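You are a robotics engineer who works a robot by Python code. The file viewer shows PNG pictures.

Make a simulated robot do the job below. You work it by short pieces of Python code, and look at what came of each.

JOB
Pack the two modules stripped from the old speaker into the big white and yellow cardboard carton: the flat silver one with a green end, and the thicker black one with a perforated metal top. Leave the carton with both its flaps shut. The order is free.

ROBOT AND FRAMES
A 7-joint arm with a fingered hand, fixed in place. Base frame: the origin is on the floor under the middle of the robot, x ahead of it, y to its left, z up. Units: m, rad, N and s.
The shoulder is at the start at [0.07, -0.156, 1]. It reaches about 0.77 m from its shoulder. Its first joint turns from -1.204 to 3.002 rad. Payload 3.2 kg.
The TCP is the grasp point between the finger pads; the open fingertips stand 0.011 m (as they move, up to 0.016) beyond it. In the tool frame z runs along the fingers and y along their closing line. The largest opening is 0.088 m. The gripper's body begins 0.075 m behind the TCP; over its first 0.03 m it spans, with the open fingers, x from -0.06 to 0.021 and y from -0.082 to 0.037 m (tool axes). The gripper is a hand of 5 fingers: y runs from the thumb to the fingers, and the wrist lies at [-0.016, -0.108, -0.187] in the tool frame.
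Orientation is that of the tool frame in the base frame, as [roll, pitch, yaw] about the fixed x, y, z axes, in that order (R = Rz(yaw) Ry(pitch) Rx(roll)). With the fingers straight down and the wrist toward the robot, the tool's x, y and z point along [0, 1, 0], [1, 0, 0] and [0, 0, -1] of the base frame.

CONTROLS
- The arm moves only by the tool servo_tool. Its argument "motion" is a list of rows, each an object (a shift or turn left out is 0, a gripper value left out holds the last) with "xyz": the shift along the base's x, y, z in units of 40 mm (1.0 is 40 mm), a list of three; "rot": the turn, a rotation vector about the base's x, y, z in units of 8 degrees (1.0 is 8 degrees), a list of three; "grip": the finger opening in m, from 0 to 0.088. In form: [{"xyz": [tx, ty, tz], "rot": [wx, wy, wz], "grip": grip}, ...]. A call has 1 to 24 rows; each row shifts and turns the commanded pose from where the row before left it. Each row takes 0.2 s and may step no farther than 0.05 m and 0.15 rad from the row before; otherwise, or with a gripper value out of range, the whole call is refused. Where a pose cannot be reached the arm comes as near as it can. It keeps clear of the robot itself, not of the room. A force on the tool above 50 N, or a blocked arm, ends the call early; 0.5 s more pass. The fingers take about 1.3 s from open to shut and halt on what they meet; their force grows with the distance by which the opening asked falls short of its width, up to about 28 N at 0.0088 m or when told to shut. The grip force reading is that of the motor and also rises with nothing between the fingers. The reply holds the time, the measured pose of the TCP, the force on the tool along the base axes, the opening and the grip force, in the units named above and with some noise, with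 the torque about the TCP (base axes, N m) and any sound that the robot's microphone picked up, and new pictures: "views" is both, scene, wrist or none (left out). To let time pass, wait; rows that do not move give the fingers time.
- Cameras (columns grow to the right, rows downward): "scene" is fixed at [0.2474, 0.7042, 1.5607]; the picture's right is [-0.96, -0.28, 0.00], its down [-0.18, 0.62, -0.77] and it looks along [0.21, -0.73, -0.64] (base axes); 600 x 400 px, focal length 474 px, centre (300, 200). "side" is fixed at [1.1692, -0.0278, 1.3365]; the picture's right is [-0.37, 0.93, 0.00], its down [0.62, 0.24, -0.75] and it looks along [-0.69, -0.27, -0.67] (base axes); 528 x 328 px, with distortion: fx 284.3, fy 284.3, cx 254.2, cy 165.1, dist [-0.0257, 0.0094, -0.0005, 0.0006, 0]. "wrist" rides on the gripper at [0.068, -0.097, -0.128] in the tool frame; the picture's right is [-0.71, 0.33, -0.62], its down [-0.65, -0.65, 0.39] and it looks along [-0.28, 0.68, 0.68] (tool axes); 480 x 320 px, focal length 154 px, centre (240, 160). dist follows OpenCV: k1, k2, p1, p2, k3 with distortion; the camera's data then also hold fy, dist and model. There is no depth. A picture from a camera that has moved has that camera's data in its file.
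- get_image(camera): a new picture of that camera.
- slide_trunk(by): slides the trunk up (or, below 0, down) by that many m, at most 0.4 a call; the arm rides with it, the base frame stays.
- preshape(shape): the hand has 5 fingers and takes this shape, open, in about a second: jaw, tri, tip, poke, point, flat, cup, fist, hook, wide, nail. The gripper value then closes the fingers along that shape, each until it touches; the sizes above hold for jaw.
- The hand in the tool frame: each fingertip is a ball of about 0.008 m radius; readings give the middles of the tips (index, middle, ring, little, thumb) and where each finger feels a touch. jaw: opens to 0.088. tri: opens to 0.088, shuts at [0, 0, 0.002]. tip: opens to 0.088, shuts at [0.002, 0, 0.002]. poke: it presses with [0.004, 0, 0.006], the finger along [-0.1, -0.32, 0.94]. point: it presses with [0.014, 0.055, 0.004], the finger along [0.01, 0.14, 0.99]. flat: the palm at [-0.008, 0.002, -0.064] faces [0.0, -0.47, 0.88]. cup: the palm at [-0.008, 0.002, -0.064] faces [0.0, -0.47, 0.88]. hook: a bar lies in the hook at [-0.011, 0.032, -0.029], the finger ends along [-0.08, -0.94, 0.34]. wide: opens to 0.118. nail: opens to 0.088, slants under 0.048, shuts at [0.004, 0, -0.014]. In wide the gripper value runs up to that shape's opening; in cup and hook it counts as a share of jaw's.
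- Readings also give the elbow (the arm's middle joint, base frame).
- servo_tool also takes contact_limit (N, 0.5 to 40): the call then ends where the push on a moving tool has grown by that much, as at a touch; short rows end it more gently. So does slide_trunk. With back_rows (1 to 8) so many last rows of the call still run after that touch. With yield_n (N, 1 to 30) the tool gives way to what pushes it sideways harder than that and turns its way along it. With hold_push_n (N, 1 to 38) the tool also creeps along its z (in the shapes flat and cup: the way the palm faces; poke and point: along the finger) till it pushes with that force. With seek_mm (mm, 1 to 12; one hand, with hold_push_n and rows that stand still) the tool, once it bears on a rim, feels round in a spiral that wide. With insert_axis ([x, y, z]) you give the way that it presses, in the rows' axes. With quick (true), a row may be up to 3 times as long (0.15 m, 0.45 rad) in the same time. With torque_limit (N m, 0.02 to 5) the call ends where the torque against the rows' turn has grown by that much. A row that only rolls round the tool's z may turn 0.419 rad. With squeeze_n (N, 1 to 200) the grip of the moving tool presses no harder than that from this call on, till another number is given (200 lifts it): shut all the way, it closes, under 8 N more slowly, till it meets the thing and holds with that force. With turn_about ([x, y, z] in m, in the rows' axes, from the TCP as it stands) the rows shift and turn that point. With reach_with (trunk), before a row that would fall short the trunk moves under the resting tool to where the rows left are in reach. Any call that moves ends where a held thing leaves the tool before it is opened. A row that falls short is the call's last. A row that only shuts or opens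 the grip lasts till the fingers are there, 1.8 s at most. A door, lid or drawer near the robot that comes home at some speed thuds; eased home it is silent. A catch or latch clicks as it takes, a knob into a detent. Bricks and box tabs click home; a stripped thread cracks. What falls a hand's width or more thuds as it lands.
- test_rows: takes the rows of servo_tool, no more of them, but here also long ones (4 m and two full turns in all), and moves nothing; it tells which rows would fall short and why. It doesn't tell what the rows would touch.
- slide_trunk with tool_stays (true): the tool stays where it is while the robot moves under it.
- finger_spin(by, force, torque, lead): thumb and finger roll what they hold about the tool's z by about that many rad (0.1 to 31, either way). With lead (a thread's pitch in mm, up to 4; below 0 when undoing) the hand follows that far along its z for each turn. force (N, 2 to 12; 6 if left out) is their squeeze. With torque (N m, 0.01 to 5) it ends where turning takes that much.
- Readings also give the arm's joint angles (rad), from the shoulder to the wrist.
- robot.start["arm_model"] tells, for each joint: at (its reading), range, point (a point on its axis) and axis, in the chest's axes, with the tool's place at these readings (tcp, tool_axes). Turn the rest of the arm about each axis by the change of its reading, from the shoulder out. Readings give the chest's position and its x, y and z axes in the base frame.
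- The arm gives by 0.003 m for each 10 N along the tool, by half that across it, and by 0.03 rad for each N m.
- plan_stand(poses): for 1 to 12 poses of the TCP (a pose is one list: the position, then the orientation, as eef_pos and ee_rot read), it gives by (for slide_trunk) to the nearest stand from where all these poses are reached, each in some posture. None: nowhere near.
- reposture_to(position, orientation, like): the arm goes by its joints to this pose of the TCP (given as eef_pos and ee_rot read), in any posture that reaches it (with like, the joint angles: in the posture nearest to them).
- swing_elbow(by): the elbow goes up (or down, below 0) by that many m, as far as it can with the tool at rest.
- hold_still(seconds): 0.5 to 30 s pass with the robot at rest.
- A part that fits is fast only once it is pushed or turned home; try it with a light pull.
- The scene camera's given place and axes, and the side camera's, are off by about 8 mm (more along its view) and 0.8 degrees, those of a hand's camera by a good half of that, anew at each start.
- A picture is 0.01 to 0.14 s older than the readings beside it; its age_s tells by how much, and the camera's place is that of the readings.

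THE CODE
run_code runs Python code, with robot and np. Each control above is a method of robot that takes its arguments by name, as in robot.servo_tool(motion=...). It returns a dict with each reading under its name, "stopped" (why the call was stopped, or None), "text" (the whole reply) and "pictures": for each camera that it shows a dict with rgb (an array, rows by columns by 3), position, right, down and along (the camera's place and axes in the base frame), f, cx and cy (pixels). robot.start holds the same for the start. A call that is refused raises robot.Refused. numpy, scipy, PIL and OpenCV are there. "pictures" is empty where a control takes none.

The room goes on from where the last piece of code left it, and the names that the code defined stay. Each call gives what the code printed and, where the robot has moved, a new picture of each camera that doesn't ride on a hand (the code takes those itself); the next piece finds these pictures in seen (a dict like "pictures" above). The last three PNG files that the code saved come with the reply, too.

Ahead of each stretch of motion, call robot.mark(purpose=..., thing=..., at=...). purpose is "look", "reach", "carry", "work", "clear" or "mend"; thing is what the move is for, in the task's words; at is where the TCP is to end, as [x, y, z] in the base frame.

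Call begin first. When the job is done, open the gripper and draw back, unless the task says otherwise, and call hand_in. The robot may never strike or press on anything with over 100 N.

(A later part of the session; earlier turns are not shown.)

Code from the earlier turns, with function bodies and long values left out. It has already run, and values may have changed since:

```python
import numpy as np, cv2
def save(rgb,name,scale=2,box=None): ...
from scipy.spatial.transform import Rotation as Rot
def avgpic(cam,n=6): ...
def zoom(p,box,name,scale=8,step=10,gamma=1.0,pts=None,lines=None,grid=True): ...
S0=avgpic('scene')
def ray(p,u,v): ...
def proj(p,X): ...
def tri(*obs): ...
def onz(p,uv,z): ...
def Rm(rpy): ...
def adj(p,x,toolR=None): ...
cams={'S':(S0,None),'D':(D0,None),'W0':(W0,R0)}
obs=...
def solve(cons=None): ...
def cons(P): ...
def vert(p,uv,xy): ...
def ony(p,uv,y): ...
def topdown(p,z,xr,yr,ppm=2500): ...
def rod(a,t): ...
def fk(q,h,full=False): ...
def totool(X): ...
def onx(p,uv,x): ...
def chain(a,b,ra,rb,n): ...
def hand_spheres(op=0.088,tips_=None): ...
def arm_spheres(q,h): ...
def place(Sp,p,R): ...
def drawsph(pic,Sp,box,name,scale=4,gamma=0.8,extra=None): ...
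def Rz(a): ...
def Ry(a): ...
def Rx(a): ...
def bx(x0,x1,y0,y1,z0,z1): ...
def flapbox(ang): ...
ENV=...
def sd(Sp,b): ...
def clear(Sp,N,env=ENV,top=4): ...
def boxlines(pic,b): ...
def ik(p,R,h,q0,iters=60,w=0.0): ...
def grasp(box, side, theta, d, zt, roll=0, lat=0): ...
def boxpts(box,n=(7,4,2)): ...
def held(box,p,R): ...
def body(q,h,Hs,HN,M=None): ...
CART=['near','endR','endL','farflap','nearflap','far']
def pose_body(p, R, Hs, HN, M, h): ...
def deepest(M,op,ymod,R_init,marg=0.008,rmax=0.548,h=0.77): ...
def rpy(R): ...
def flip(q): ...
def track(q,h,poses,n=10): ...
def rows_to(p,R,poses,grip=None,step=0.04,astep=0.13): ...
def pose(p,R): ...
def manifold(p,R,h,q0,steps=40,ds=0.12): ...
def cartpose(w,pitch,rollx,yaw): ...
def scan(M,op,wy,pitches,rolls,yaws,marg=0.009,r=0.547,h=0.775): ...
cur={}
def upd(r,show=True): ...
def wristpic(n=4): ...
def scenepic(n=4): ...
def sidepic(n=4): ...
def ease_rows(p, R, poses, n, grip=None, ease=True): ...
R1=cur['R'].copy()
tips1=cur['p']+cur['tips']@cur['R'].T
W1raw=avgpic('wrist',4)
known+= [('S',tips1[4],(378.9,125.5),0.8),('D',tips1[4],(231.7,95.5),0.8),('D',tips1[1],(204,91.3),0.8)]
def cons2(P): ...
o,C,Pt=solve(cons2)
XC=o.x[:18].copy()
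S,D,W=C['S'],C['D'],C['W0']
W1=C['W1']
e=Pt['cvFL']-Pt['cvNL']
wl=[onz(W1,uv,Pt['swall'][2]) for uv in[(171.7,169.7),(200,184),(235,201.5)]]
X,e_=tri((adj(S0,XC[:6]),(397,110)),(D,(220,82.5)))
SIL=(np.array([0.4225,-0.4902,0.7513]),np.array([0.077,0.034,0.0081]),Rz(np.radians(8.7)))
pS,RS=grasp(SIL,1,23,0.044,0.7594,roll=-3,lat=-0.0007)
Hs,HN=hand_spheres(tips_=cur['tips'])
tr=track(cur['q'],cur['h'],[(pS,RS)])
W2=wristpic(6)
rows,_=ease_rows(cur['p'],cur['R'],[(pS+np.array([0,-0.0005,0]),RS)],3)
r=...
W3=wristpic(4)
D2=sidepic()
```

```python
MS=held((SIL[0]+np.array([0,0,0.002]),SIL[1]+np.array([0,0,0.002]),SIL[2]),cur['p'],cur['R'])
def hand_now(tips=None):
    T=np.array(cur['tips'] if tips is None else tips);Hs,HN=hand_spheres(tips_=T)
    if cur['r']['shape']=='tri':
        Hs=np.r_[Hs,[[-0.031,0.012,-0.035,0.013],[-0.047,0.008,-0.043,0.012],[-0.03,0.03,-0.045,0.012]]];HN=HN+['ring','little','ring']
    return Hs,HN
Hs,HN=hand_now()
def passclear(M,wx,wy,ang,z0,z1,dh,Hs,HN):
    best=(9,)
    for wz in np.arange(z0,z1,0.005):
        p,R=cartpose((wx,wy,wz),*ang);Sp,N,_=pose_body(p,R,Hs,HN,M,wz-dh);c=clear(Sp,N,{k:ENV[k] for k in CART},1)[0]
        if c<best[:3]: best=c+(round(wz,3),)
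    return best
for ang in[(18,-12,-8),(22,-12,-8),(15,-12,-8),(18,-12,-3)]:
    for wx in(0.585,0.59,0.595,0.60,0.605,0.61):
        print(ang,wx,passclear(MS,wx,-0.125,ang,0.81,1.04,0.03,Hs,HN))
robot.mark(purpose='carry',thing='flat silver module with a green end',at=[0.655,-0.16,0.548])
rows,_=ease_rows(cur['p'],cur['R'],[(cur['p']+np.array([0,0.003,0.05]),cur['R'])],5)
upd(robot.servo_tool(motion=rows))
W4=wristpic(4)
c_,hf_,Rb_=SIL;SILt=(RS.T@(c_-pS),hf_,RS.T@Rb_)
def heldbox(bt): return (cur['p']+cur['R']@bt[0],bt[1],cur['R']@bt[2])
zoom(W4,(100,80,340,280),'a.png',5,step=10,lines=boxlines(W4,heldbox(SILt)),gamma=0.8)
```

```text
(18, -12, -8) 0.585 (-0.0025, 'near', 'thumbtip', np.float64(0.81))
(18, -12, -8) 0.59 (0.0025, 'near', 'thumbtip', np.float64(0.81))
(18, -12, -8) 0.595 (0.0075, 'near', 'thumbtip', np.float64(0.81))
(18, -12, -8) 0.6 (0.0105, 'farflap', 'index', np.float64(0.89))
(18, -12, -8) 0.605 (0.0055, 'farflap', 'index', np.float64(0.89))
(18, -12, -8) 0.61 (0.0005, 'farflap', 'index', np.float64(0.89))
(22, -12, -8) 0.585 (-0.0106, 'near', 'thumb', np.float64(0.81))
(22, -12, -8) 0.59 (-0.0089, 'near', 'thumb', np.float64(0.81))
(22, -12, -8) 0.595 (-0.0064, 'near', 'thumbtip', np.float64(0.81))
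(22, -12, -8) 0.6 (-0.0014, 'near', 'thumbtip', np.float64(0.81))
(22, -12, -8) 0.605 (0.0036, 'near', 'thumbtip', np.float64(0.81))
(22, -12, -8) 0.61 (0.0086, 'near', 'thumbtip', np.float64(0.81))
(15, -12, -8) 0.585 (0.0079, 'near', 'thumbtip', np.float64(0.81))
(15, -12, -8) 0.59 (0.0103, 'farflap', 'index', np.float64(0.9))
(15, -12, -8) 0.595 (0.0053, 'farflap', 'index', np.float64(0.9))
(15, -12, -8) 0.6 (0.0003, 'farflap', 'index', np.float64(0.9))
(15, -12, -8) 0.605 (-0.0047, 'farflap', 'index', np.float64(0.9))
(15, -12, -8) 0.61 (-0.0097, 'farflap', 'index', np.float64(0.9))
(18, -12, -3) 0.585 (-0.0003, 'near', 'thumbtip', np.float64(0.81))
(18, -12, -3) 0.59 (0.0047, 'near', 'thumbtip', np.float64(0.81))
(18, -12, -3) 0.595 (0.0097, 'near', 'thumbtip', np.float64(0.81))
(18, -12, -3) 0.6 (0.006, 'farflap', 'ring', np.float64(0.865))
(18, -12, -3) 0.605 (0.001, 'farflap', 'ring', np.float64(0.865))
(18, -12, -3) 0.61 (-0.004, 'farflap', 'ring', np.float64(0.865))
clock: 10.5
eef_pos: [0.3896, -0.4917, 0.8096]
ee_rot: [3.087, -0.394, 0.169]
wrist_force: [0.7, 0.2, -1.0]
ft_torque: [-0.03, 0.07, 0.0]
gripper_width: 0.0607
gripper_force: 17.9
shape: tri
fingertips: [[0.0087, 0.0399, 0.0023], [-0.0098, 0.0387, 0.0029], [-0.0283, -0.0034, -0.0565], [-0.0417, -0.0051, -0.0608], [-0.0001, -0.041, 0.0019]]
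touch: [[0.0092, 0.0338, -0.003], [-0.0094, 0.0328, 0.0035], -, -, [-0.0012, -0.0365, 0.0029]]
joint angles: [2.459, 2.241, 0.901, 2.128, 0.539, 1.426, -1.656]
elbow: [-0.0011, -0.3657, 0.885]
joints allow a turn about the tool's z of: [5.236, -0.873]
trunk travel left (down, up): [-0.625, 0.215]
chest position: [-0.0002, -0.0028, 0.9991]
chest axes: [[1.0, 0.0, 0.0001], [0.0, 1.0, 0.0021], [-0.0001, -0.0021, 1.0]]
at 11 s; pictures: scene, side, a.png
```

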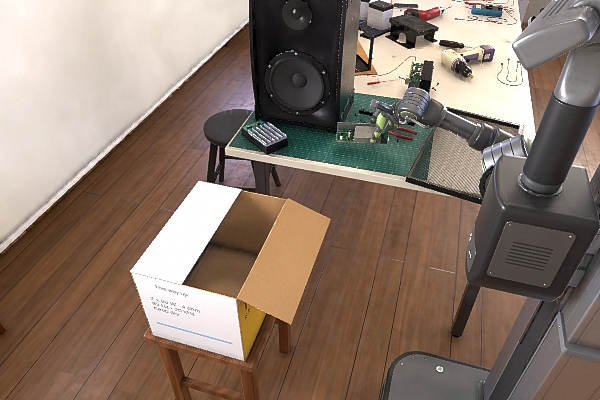

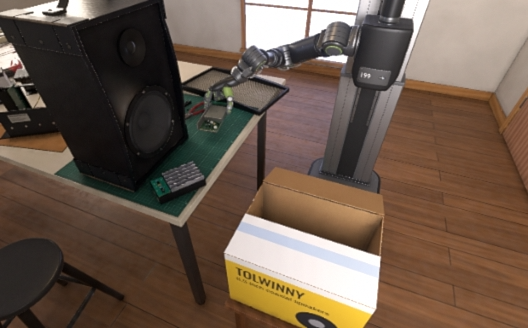

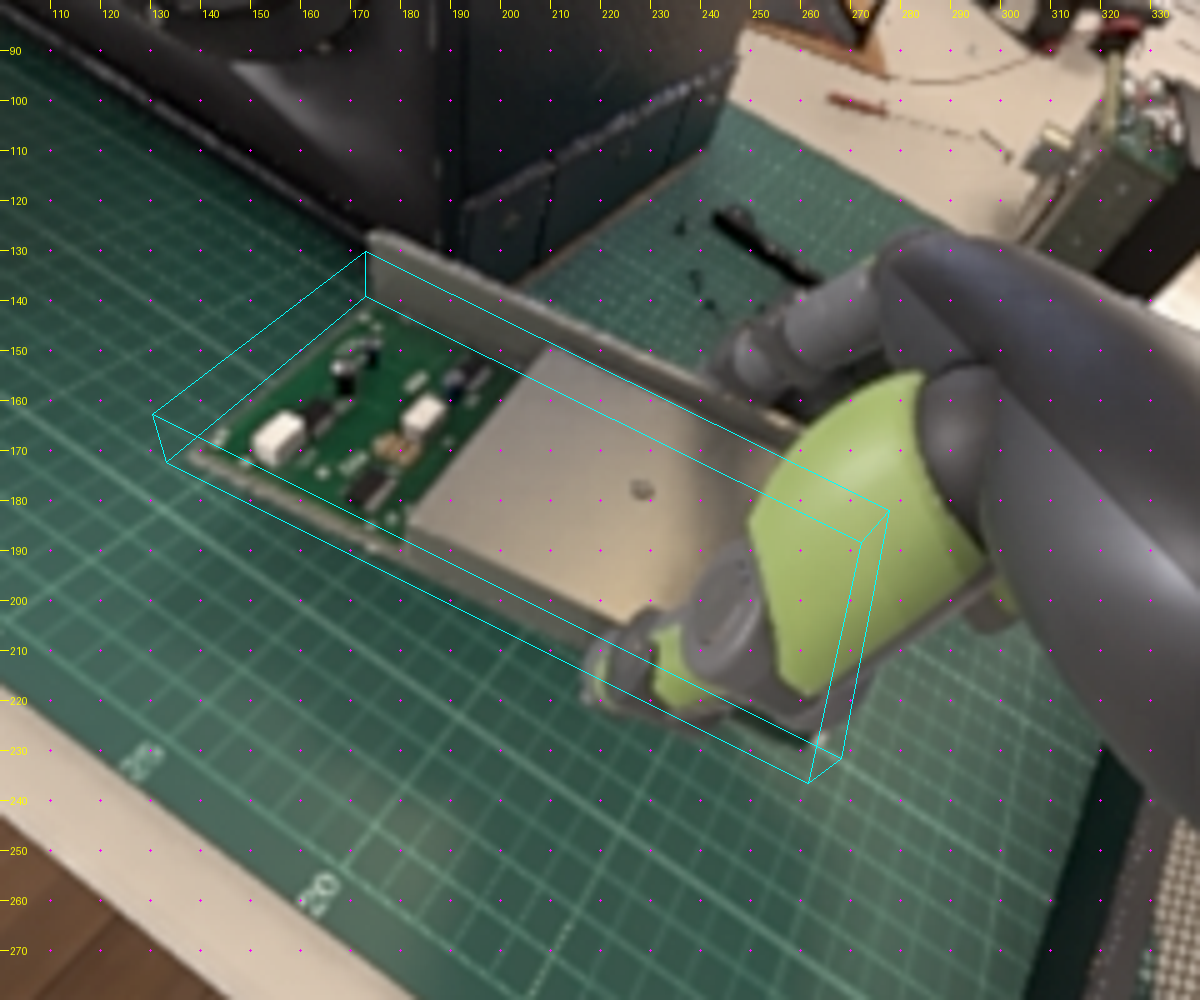

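```python
Hs,HN=hand_now()
res=[]
for pi in(6,9,12,15):
  for ya in(-8,-4,0):
    for wx in np.arange(0.55,0.605,0.004):
        c=passclear(MS,wx,-0.125,(pi,-12,ya),0.83,1.04,0.03,Hs,HN);res.append((c[0],pi,ya,round(wx,3),c[1:]))
res.sort(reverse=True)
for r_ in res[:10]:print(r_)
for r_ in scan(MS,0.064,-0.125,(17,19,21),(-15,-12,-9),(-8,-4),h=0.80)[:8]: print(r_)
```

```text
(0.0124, 9, -4, np.float64(0.566), ('near', 'thumb', np.float64(0.83)))
(0.0123, 6, -8, np.float64(0.558), ('near', 'thumb', np.float64(0.83)))
(0.0122, 12, -8, np.float64(0.578), ('near', 'thumbtip', np.float64(0.83)))
(0.012, 9, 0, np.float64(0.566), ('farflap', 'index', np.float64(0.885)))
(0.0119, 6, -4, np.float64(0.558), ('farflap', 'index', np.float64(0.88)))
(0.0117, 12, 0, np.float64(0.574), ('farflap', 'ring', np.float64(0.85)))
(0.0117, 6, 0, np.float64(0.554), ('near', 'thumb', np.float64(0.83)))
(0.0112, 15, -4, np.float64(0.586), ('farflap', 'ring', np.float64(0.855)))
(0.0109, 9, -8, np.float64(0.57), ('farflap', 'index', np.float64(0.885)))
(0.0109, 6, 0, np.float64(0.558), ('farflap', 'index', np.float64(0.88)))
(np.float64(0.8472), 17, -15, -8, array([ 0.615, -0.125,  0.756]), 'tcp', array([ 0.658, -0.17 ,  0.549]), 'com', array([ 0.655, -0.147,  0.525]), 'low', array([ 0.681, -0.099,  0.461]), np.float64(0.009))
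(np.float64(0.8482), 17, -12, -8, array([ 0.615, -0.125,  0.756]), 'tcp', array([ 0.659, -0.159,  0.547]), 'com', array([ 0.656, -0.135,  0.524]), 'low', array([ 0.683, -0.083,  0.463]), np.float64(0.01))
(np.float64(0.8504), 17, -9, -8, array([ 0.615, -0.125,  0.756]), 'tcp', array([ 0.661, -0.148,  0.546]), 'com', array([ 0.658, -0.123,  0.524]), 'low', array([ 0.685, -0.068,  0.466]), np.float64(0.01))
(np.float64(0.8546), 19, -9, -8, array([ 0.616, -0.125,  0.76 ]), 'tcp', array([ 0.654, -0.148,  0.548]), 'com', array([ 0.65 , -0.122,  0.527]), 'low', array([ 0.676, -0.067,  0.468]), np.float64(0.009))
(np.float64(0.8626), 19, -12, -8, array([ 0.616, -0.125,  0.766]), 'tcp', array([ 0.653, -0.159,  0.556]), 'com', array([ 0.649, -0.134,  0.533]), 'low', array([ 0.674, -0.082,  0.471]), np.float64(0.009))
(np.float64(0.8752), 19, -15, -8, array([ 0.617, -0.125,  0.774]), 'tcp', array([ 0.652, -0.169,  0.565]), 'com', array([ 0.648, -0.146,  0.542]), 'low', array([ 0.673, -0.098,  0.477]), np.float64(0.009))
(np.float64(0.8796), 21, -9, -8, array([ 0.617, -0.125,  0.776]), 'tcp', array([ 0.647, -0.147,  0.563]), 'com', array([ 0.643, -0.121,  0.542]), 'low', array([ 0.667, -0.066,  0.482]), np.float64(0.009))
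(np.float64(0.8842), 21, -12, -8, array([ 0.617, -0.125,  0.78 ]), 'tcp', array([ 0.646, -0.158,  0.568]), 'com', array([ 0.642, -0.133,  0.546]), 'low', array([ 0.665, -0.081,  0.483]), np.float64(0.009))
at 11 s; pictures: none, as the robot has not moved
```

```python
def simulate(path,Hs,HN,M=None,env=None,q=None,h=None,every=1,top=2):
    q=cur['q'].copy() if q is None else q;h=cur['h'] if h is None else h;worst=(9,)
    for i,(p,R) in enumerate(path):
        q,e=track(q,h,[(p,R)],3)[-1];c=clear(*body(q,h,Hs,HN,M),env=env or ENV,top=top);worst=min(worst,c[0])
        if i%every==every-1 or i==len(path)-1: print(i,p.round(3),q.round(2),'err %.4f'%e,'elb',fk(q,h,True)[2][3].round(2),c)
    return q,worst
pA,RA=cartpose((0.578,-0.125,1.04),12,-13,-7)
from scipy.spatial.transform import Slerp
def mid(Ra,Rb,t): return Slerp([0,1],Rot.from_matrix([Ra,Rb]))(t).as_matrix()
via=(np.array([0.49,-0.33,0.855]),mid(cur['R'],RA,0.42))
rows,path=ease_rows(cur['p'],cur['R'],[via,(pA,RA)],16)
q,wst=simulate(path,Hs,HN,MS,every=2);print(wst)
pF,RF=cartpose((0.615,-0.125,0.756),17,-14,-8)
print('final part');q2,_=simulate(ease_rows(pA-np.array([0,0,0.21]),RA,[(pF,RF)],6)[1],Hs,HN,MS,q=q,h=cur['h']-0.21)
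print(robot.test_rows(motion=rows+ease_rows(pA,RA,[(pF+np.array([0,0,0.21]),RF)],4)[0])['text'])
```

```text
1 [ 0.41  -0.456  0.824] [ 2.48  2.13  0.86  2.16  0.6   1.49 -1.67] err 0.0000 elb [ 0.02 -0.38  0.9 ] [(0.0563, 'table', 'module'), (0.0579, 'grille', 'elbow')]
3 [ 0.442 -0.4    0.843] [ 2.55  1.89  0.76  2.16  0.73  1.54 -1.65] err 0.0000 elb [ 0.05 -0.4   0.94] [(0.0658, 'table', 'module'), (0.0951, 'spk2', 'index')]
5 [ 0.476 -0.35   0.854] [ 2.59  1.57  0.66  2.09  0.94  1.47 -1.62] err 0.0000 elb [ 0.1 -0.4  1. ] [(0.0876, 'table', 'module'), (0.104, 'nearflap', 'module')]
7 [ 0.51  -0.304  0.855] [ 2.49  1.24  0.67  1.97  1.14  1.33 -1.65] err 0.0000 elb [ 0.15 -0.39  1.06] [(0.0884, 'nearflap', 'module'), (0.0889, 'near', 'module')]
9 [ 0.545 -0.261  0.854] [ 2.36  0.99  0.74  1.79  1.31  1.23 -1.79] err 0.0000 elb [ 0.19 -0.35  1.09] [(0.0803, 'nearflap', 'module'), (0.0808, 'near', 'module')]
11 [ 0.581 -0.221  0.851] [ 2.22  0.77  0.82  1.56  1.46  1.17 -2.  ] err 0.0000 elb [ 0.24 -0.31  1.1 ] [(0.0734, 'nearflap', 'module'), (0.074, 'near', 'module')]
13 [ 0.617 -0.184  0.844] [ 2.07  0.56  0.91  1.26  1.59  1.16 -2.28] err 0.0000 elb [ 0.27 -0.27  1.09] [(0.0659, 'near', 'module'), (0.0662, 'nearflap', 'module')]
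15 [ 0.64  -0.163  0.837] [ 1.96  0.41  0.96  1.01  1.67  1.17 -2.5 ] err 0.0000 elb [ 0.3  -0.23  1.07] [(0.0586, 'farflap', 'module'), (0.0616, 'near', 'module')]
(0.0466, 'spk2', 'module')
final part
0 [ 0.642 -0.164  0.619] [ 1.94  0.4   0.96  0.98  1.67  1.17 -2.5 ] err 0.0000 elb [ 0.3  -0.23  0.86] [(0.0141, 'near', 'thumbtip'), (0.0202, 'nearflap', 'cuff')]
1 [ 0.645 -0.164  0.605] [ 1.89  0.37  0.96  0.93  1.68  1.17 -2.52] err 0.0000 elb [ 0.3  -0.22  0.85] [(0.0114, 'near', 'cam'), (0.0118, 'nearflap', 'cam')]
2 [ 0.649 -0.165  0.587] [ 1.84  0.33  0.96  0.84  1.69  1.16 -2.55] err 0.0000 elb [ 0.31 -0.21  0.84] [(-0.0003, 'near', 'cam'), (0.0024, 'nearflap', 'cam')]
3 [ 0.653 -0.166  0.57 ] [ 1.77  0.28  0.97  0.73  1.71  1.16 -2.59] err 0.0000 elb [ 0.31 -0.2   0.82] [(-0.0005, 'near', 'cam'), (0.0031, 'nearflap', 'cam')]
4 [ 0.656 -0.166  0.556] [ 1.71  0.23  0.98  0.62  1.72  1.16 -2.63] err 0.0000 elb [ 0.32 -0.19  0.81] [(0.0057, 'near', 'cam'), (0.0105, 'nearflap', 'cam')]
5 [ 0.658 -0.166  0.548] [ 1.67  0.19  0.98  0.54  1.73  1.16 -2.66] err 0.0000 elb [ 0.32 -0.18  0.8 ] [(0.0032, 'floor', 'module'), (0.0065, 'near', 'wrist')]
every row is in reach
fingertips at the last pose, as now bent (base frame): [[0.696, -0.168, 0.744], [0.691, -0.187, 0.748], [0.669, -0.185, 0.818], [0.667, -0.197, 0.826], [0.619, -0.161, 0.769]]
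at 11 s; pictures: scene, side
```

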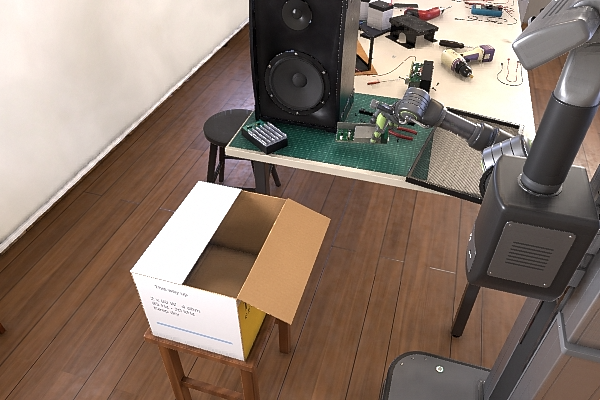

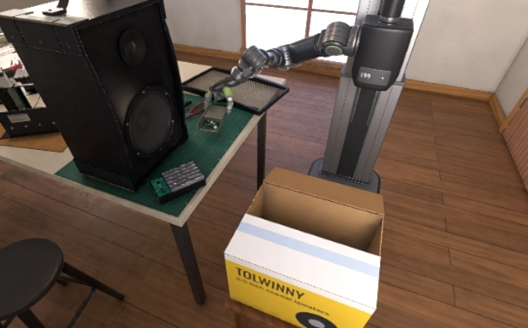

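```python
upd(robot.servo_tool(motion=rows))
W5=wristpic(6);S5=scenepic();D5=sidepic()
Hs,HN=hand_now();Sp,N=body(cur['q'],cur['h'],Hs,HN)
pf,Rf=fk(cur['q'],cur['h']);print('fk err',pf-cur['p'],'cmd err',cur['p']-pA,np.degrees(Rot.from_matrix(cur['R']@RA.T).as_rotvec()))
ln=lambda pic:sum([boxlines(pic,ENV[k]) for k in('near','farflap','endR','endL')],[])+boxlines(pic,heldbox(SILt))
zoom(W5,(0,0,480,320),'a.png',3,step=20,lines=ln(W5),gamma=0.8)
drawsph(S5,place(Hs,cur['p'],cur['R']),(200,30,400,230),'b.png',5.5,extra=boxlines(S5,heldbox(SILt)))
drawsph(D5,place(Hs,cur['p'],cur['R']),(220,40,400,220),'c.png',6,extra=boxlines(D5,heldbox(SILt)))
```

```text
clock: 14.4
eef_pos: [0.6428, -0.1641, 0.8373]
ee_rot: [-2.935, 0.217, 1.449]
wrist_force: [0.4, -0.2, -1.2]
ft_torque: [-0.06, -0.03, 0.02]
gripper_width: 0.0621
gripper_force: 19.7
shape: tri
fingertips: [[0.0097, 0.0396, 0.0017], [-0.0098, 0.0387, 0.0029], [-0.0283, -0.0034, -0.0565], [-0.0417, -0.0051, -0.0608], [0.0012, -0.0401, 0.0022]]
touch: [[0.0097, 0.0339, -0.0027], [-0.0096, 0.0332, 0.0034], -, -, [-0.0005, -0.0344, 0.0026]]
joint angles: [1.958, 0.415, 0.965, 1.011, 1.669, 1.169, -2.505]
elbow: [0.2935, -0.2365, 1.0737]
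joints allow a turn about the tool's z of: [0.698, -0.349]
trunk travel left (down, up): [-0.625, 0.215]
chest position: [0.0017, -0.0014, 0.9995]
chest axes: [[1.0, 0.0, -0.0014], [0.0, 1.0, 0.0011], [0.0014, -0.0011, 1.0]]
fk err [-0.0012  0.0004  0.0006] cmd err [ 0.0025 -0.0009  0.0008] [ 0.5432 -0.2269  0.0575]
at 14 s; pictures: scene, side, a.png, b.png, c.png
```

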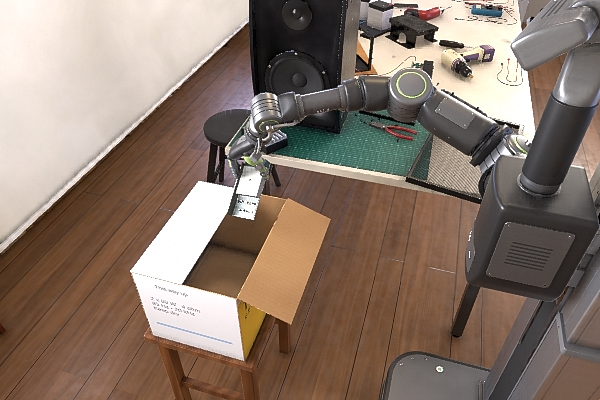

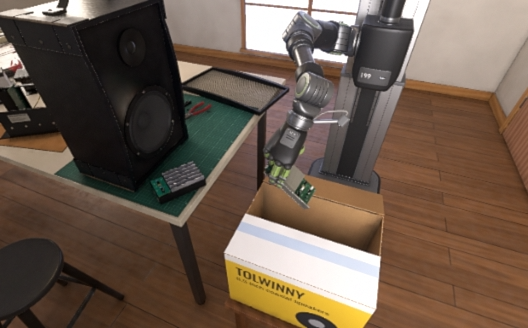

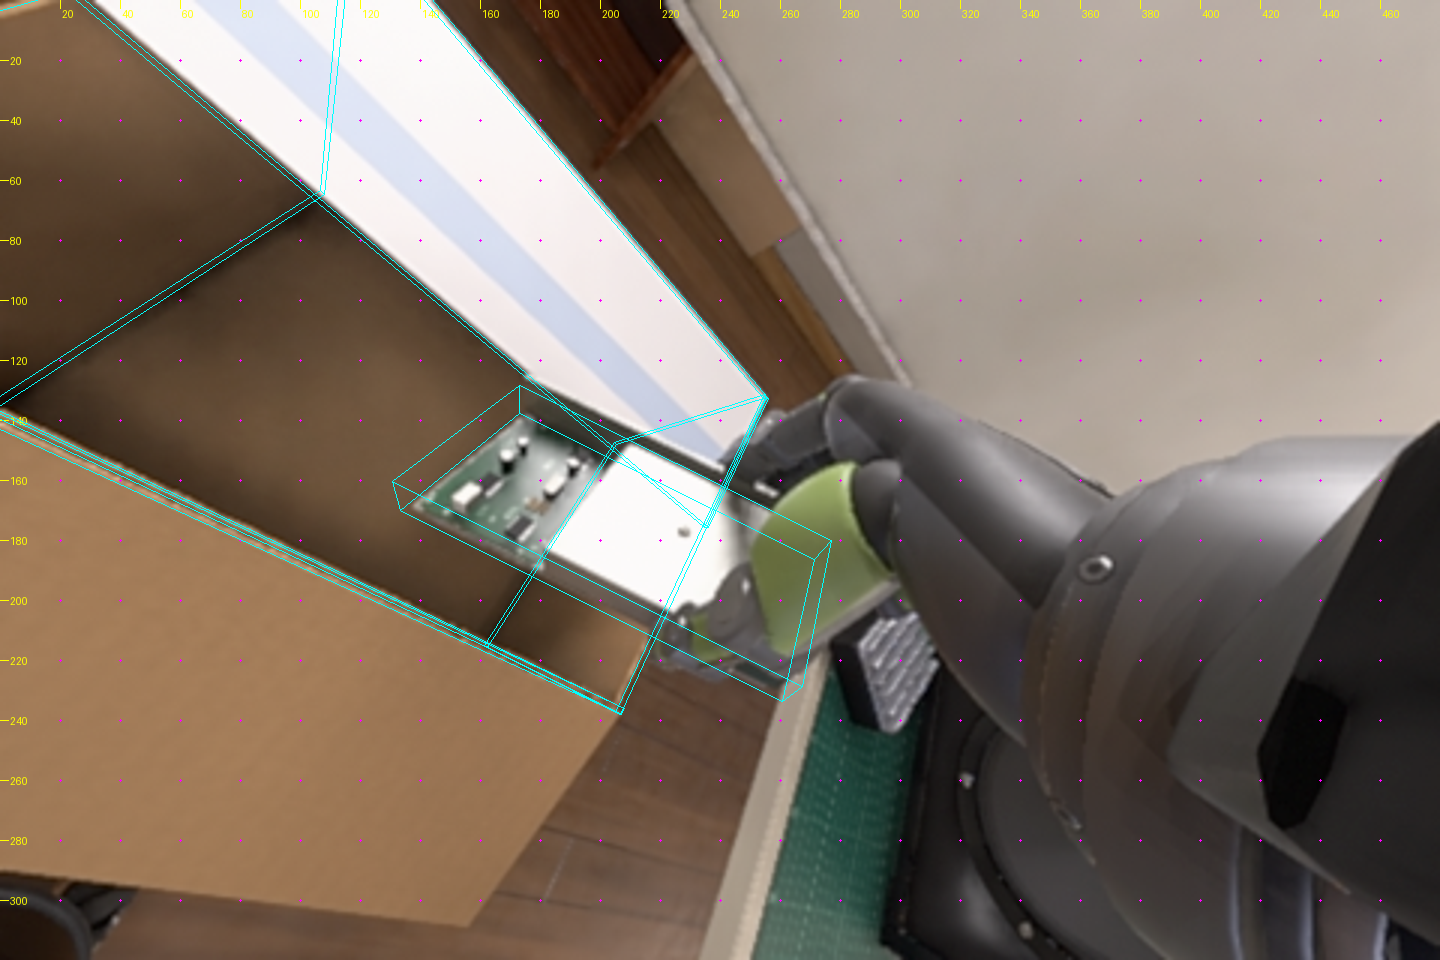

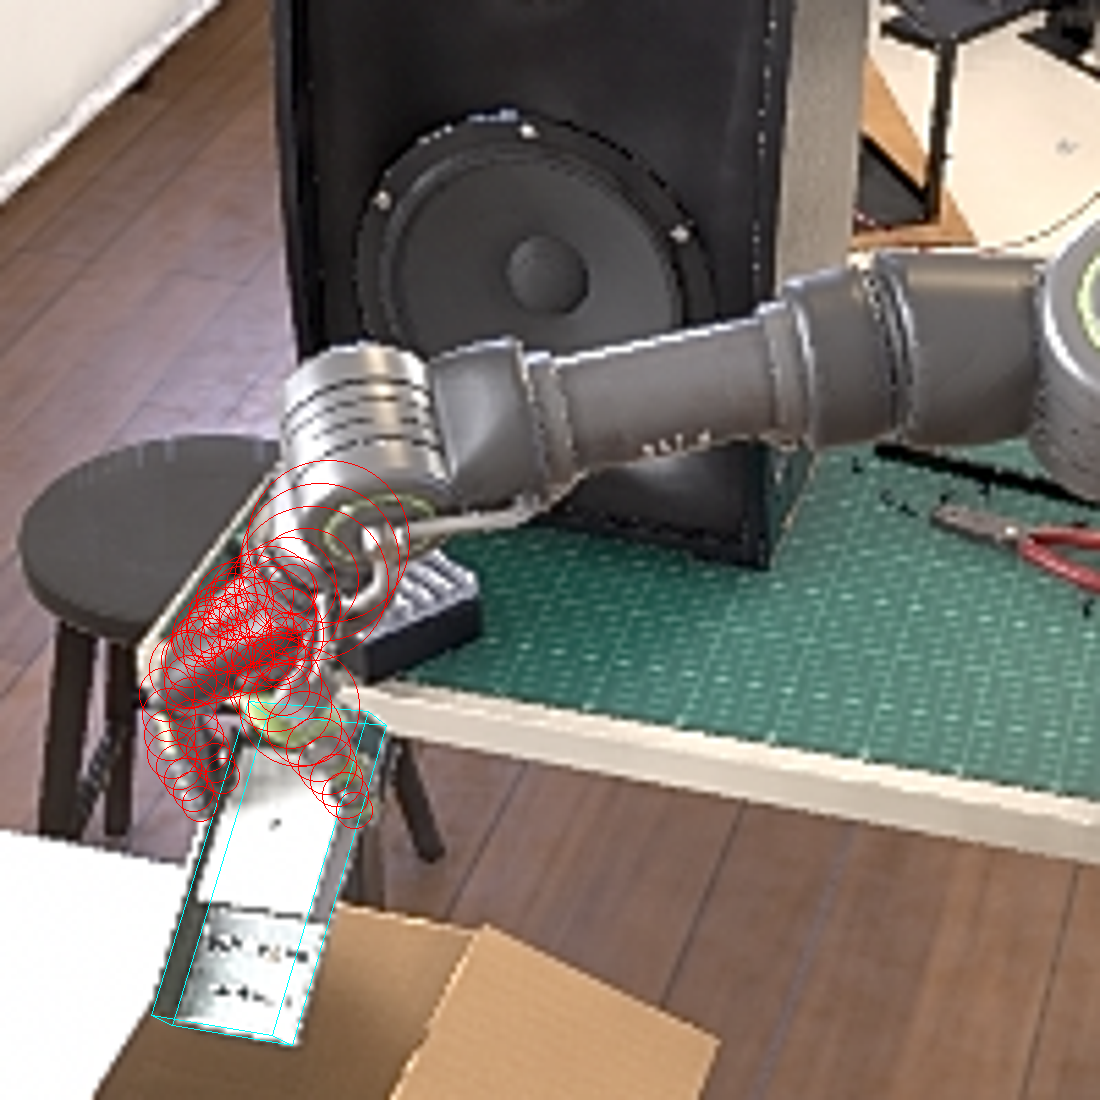

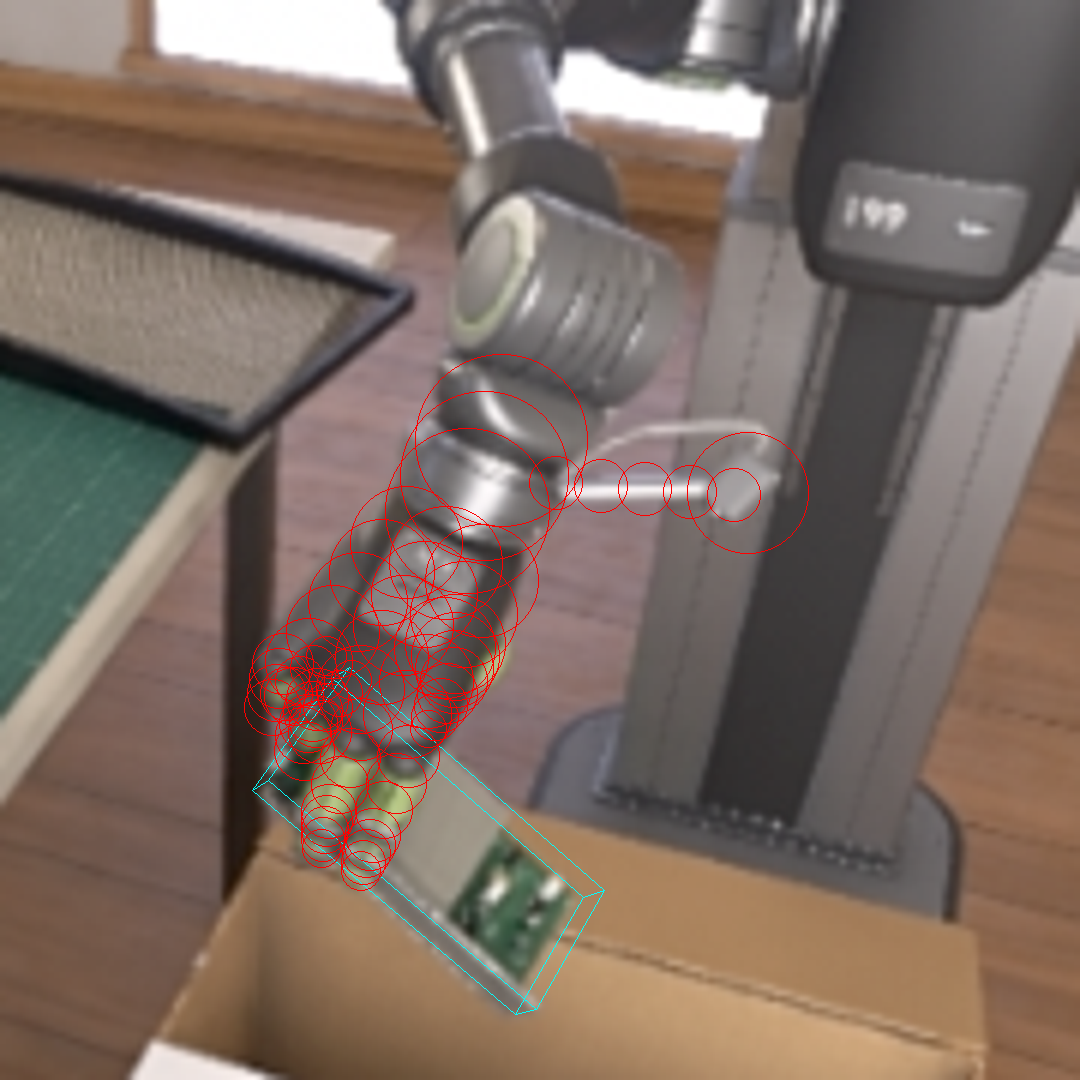

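```python
Sp,N=body(cur['q'],cur['h'],Hs,HN,MS);Sp[:,:3]+=cur['p']-pf
worst={}
for dz in np.arange(0,0.2101,0.005):
    for c,k,n in clear(Sp-np.array([0,0,dz,0]),N,top=12):
        if k not in worst or c<worst[k][0]: worst[k]=(c,n,round(dz,3))
print(worst)
if min(v[0] for v in worst.values())>0.006:
    upd(robot.slide_trunk(by=-0.21,contact_limit=4))
    W6=wristpic(4);zoom(W6,(0,0,480,320),'a.png',3,step=20,lines=ln(W6),gamma=0.7)
    S6=scenepic();zoom(S6,(160,120,400,330),'b.png',5,gamma=0.8)
    D6=sidepic();zoom(D6,(220,100,400,280),'c.png',6,gamma=0.8)
```

```text
{'farflap': (0.0098, 'index', np.float64(0.145)), 'near': (0.0157, 'thumbtip', np.float64(0.13)), 'nearflap': (0.019, 'thumbtip', np.float64(0.135)), 'endR': (0.0266, 'module', np.float64(0.13)), 'far': (0.1408, 'index', np.float64(0.145)), 'endL': (0.1446, 'cam', np.float64(0.21)), 'table': (0.1234, 'elbow', np.float64(0.21)), 'grille': (0.0587, 'elbow', np.float64(0.21)), 'floor': (0.0856, 'module', np.float64(0.21)), 'spk2': (0.2968, 'fore3', np.float64(0.0)), 'speaker': (0.3122, 'fore3', np.float64(0.0))}
clock: 28.0
eef_pos: [0.6422, -0.1657, 0.6284]
ee_rot: [-2.935, 0.217, 1.449]
wrist_force: [1.0, -0.5, -1.3]
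ft_torque: [0.01, 0.01, -0.02]
gripper_width: 0.0624
gripper_force: 19.9
shape: tri
fingertips: [[0.0089, 0.0385, 0.0007], [-0.0098, 0.0387, 0.0029], [-0.0283, -0.0034, -0.0565], [-0.0417, -0.0051, -0.0608], [0.0002, -0.0409, 0.0035]]
touch: [[0.0085, 0.0331, -0.0044], [-0.0096, 0.0343, 0.0023], -, -, [-0.0015, -0.0342, 0.0022]]
joint angles: [1.963, 0.419, 0.958, 1.018, 1.67, 1.166, -2.499]
elbow: [0.2942, -0.2377, 0.8691]
trunk travel left (down, up): [-0.415, 0.425]
chest position: [0.0017, -0.0003, 0.7913]
chest axes: [[1.0, 0.0, -0.0014], [0.0, 1.0, 0.0011], [0.0014, -0.0011, 1.0]]
at 28 s; pictures: scene, side, a.png, b.png, c.png
```

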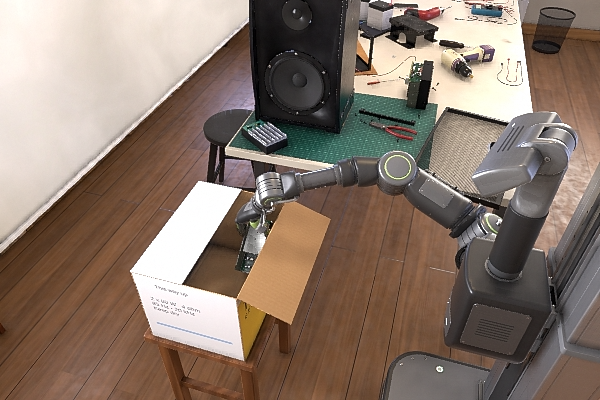

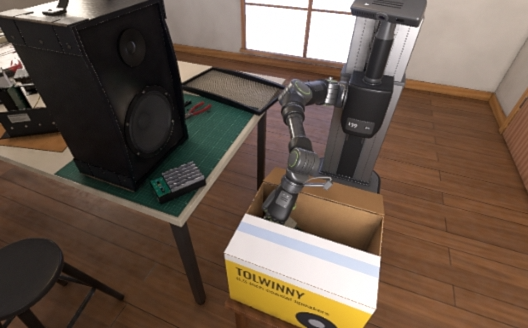

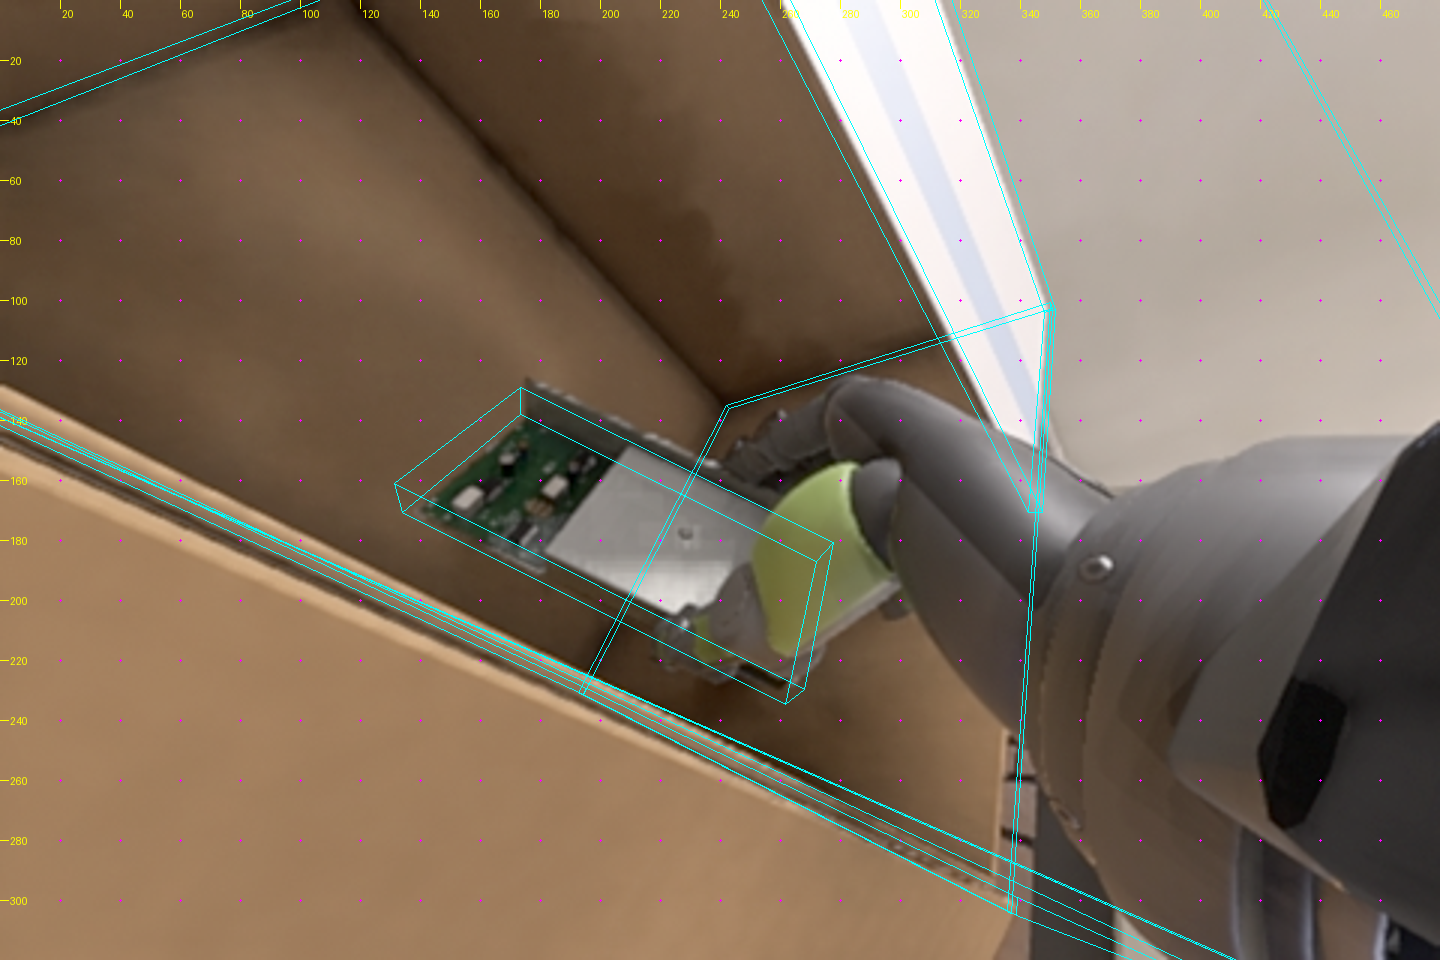

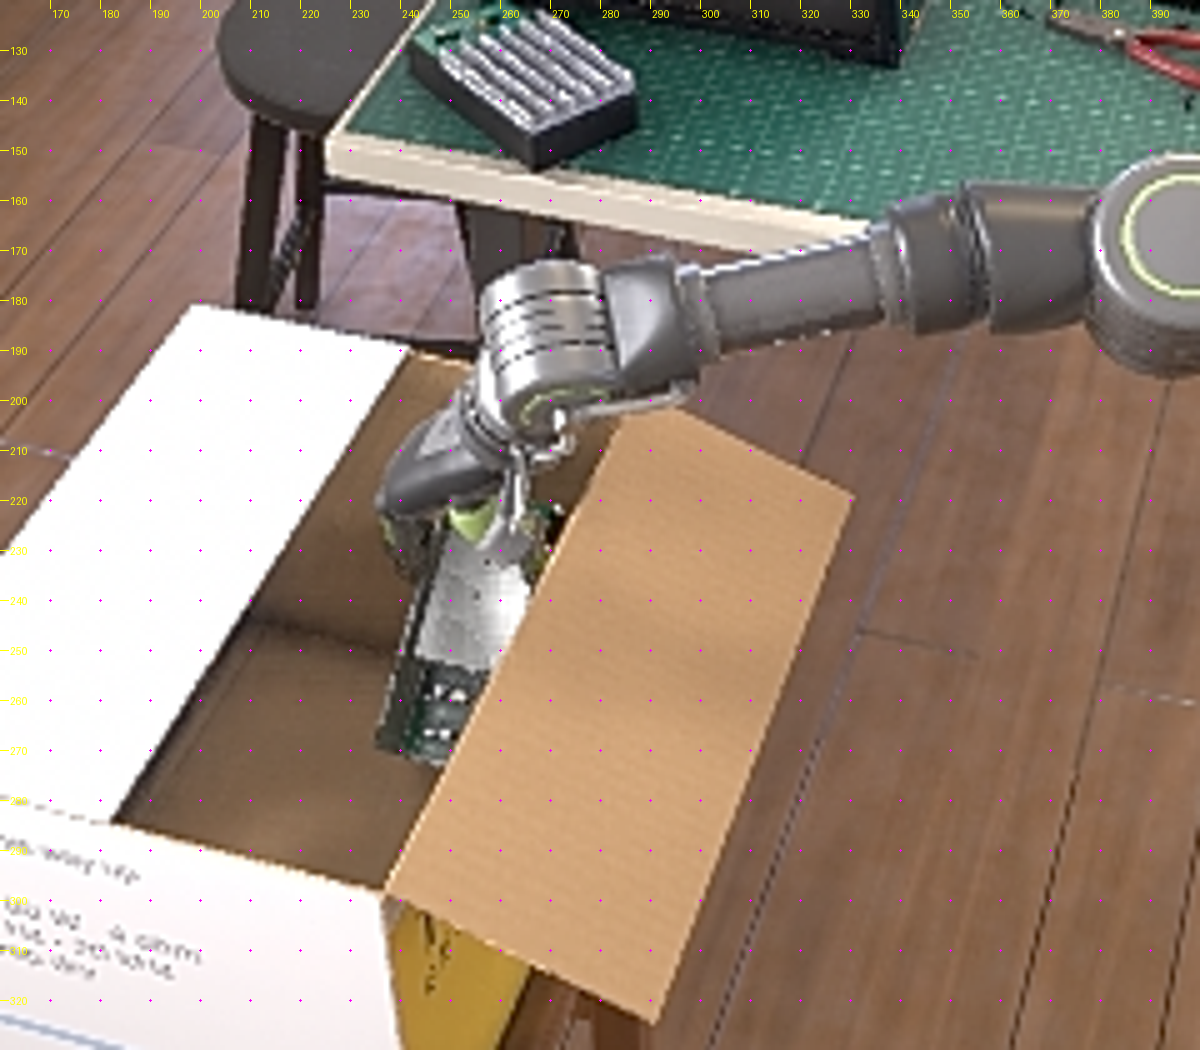

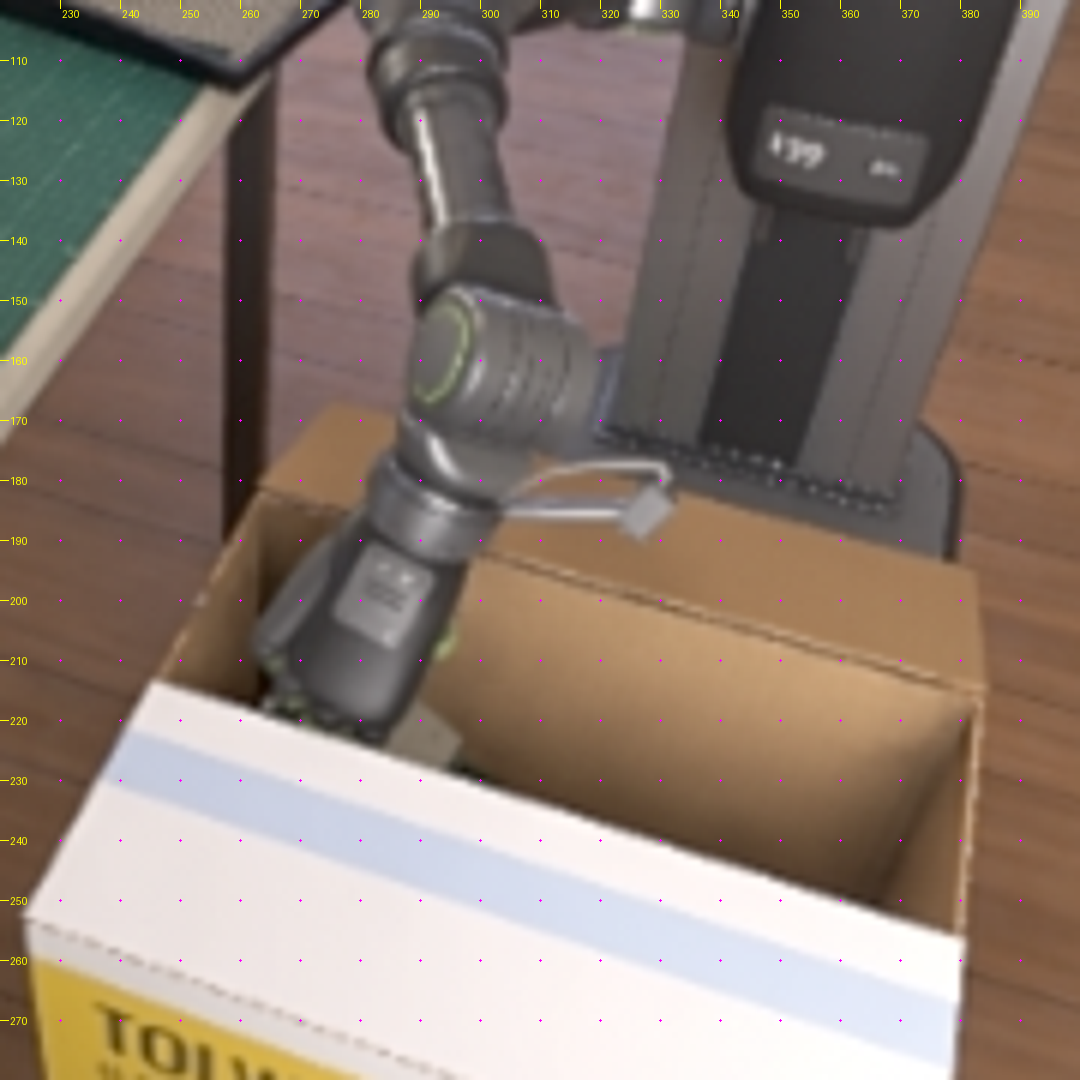

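```python
print('inner top',[onz(W6,uv,0.710) for uv in[(0,128),(100,177),(200,226)]],'crease',[onz(W6,uv,0.710) for uv in[(0,144),(100,191)]],'flap edge',[onz(W6,uv,0.711) for uv in[(260,0),(332,143)]])
print('floor corner',tri((W6,(242,135.5)),(S,(212,244))),onz(W6,(242,135.5),0.458))
ENV['near']=bx(0.575,0.582,-0.246,0.113,0.454,0.712)
def showpath(pth,M,every=1): return simulate(pth,Hs,HN,M,every=every,top=3)
Hs,HN=hand_now();Hs[HN.index('cam'),3]=0.02
pV,RV=cartpose((0.610,-0.122,0.80),15,-13,-12)
pF,RF=cartpose((0.617,-0.122,0.752),16.5,-15,-12)
rows,path=ease_rows(cur['p'],cur['R'],[(pV,RV),(pF,RF)],10,ease=False)
showpath(path,MS)
print(robot.test_rows(motion=rows)['text'])
```

```text
inner top [array([ 0.5827, -0.0413,  0.71  ]), array([ 0.5828, -0.0586,  0.71  ]), array([ 0.5829, -0.0909,  0.71  ])] crease [array([ 0.5803, -0.0432,  0.71  ]), array([ 0.5801, -0.0606,  0.71  ])] flap edge [array([ 0.709 , -0.0556,  0.711 ]), array([ 0.7095, -0.1917,  0.711 ])]
floor corner (array([ 0.8265, -0.2289,  0.4739]), [0.0009, 0.0009]) [ 0.8411 -0.2392  0.458 ]
0 [ 0.647 -0.165  0.621] [ 1.92  0.37  0.96  0.93  1.69  1.17 -2.52] err 0.0000 elb [ 0.3  -0.22  0.86] [(0.0168, 'farflap', 'palm'), (0.0173, 'near', 'thumbtip'), (0.0252, 'endR', 'module')]
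1 [ 0.652 -0.164  0.613] [ 1.88  0.33  0.97  0.84  1.7   1.19 -2.53] err 0.0000 elb [ 0.31 -0.21  0.85] [(0.0163, 'farflap', 'palm'), (0.0218, 'near', 'cuff'), (0.0251, 'endR', 'module')]
2 [ 0.656 -0.164  0.605] [ 1.84  0.29  0.97  0.76  1.72  1.2  -2.55] err 0.0000 elb [ 0.31 -0.2   0.84] [(0.0179, 'farflap', 'palm'), (0.0226, 'near', 'cam'), (0.0249, 'endR', 'module')]
3 [ 0.658 -0.164  0.597] [ 1.8   0.25  0.98  0.68  1.73  1.21 -2.56] err 0.0000 elb [ 0.31 -0.19  0.83] [(0.0211, 'near', 'cam'), (0.022, 'farflap', 'palm'), (0.0245, 'endR', 'module')]
4 [ 0.658 -0.164  0.589] [ 1.77  0.23  0.97  0.64  1.73  1.21 -2.57] err 0.0000 elb [ 0.32 -0.19  0.83] [(0.0183, 'near', 'cam'), (0.0238, 'nearflap', 'cam'), (0.0242, 'endR', 'module')]
5 [ 0.658 -0.165  0.58 ] [ 1.75  0.22  0.97  0.62  1.73  1.21 -2.57] err 0.0000 elb [ 0.32 -0.19  0.82] [(0.0156, 'near', 'cam'), (0.0215, 'nearflap', 'cam'), (0.0237, 'endR', 'module')]
6 [ 0.658 -0.165  0.572] [ 1.73  0.21  0.97  0.59  1.73  1.2  -2.58] err 0.0000 elb [ 0.32 -0.18  0.82] [(0.0149, 'near', 'cam'), (0.0204, 'nearflap', 'cam'), (0.0228, 'endR', 'module')]
7 [ 0.658 -0.167  0.563] [ 1.7   0.19  0.97  0.56  1.73  1.19 -2.59] err 0.0000 elb [ 0.32 -0.18  0.81] [(0.0118, 'near', 'fork'), (0.017, 'nearflap', 'fork'), (0.0179, 'floor', 'module')]
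8 [ 0.658 -0.168  0.554] [ 1.68  0.18  0.96  0.53  1.73  1.19 -2.6 ] err 0.0000 elb [ 0.32 -0.18  0.8 ] [(0.0085, 'floor', 'module'), (0.0085, 'near', 'fork'), (0.0128, 'nearflap', 'wrist')]
9 [ 0.658 -0.17   0.545] [ 1.65  0.16  0.96  0.48  1.73  1.18 -2.61] err 0.0000 elb [ 0.32 -0.17  0.8 ] [(-0.0009, 'floor', 'module'), (0.0033, 'near', 'wrist'), (0.0074, 'nearflap', 'wrist')]
every row is in reach
fingertips at the last pose, as now bent (base frame): [[0.693, -0.173, 0.53], [0.688, -0.191, 0.534], [0.666, -0.185, 0.604], [0.663, -0.197, 0.612], [0.617, -0.161, 0.553]]
at 28 s; pictures: scene, side
```

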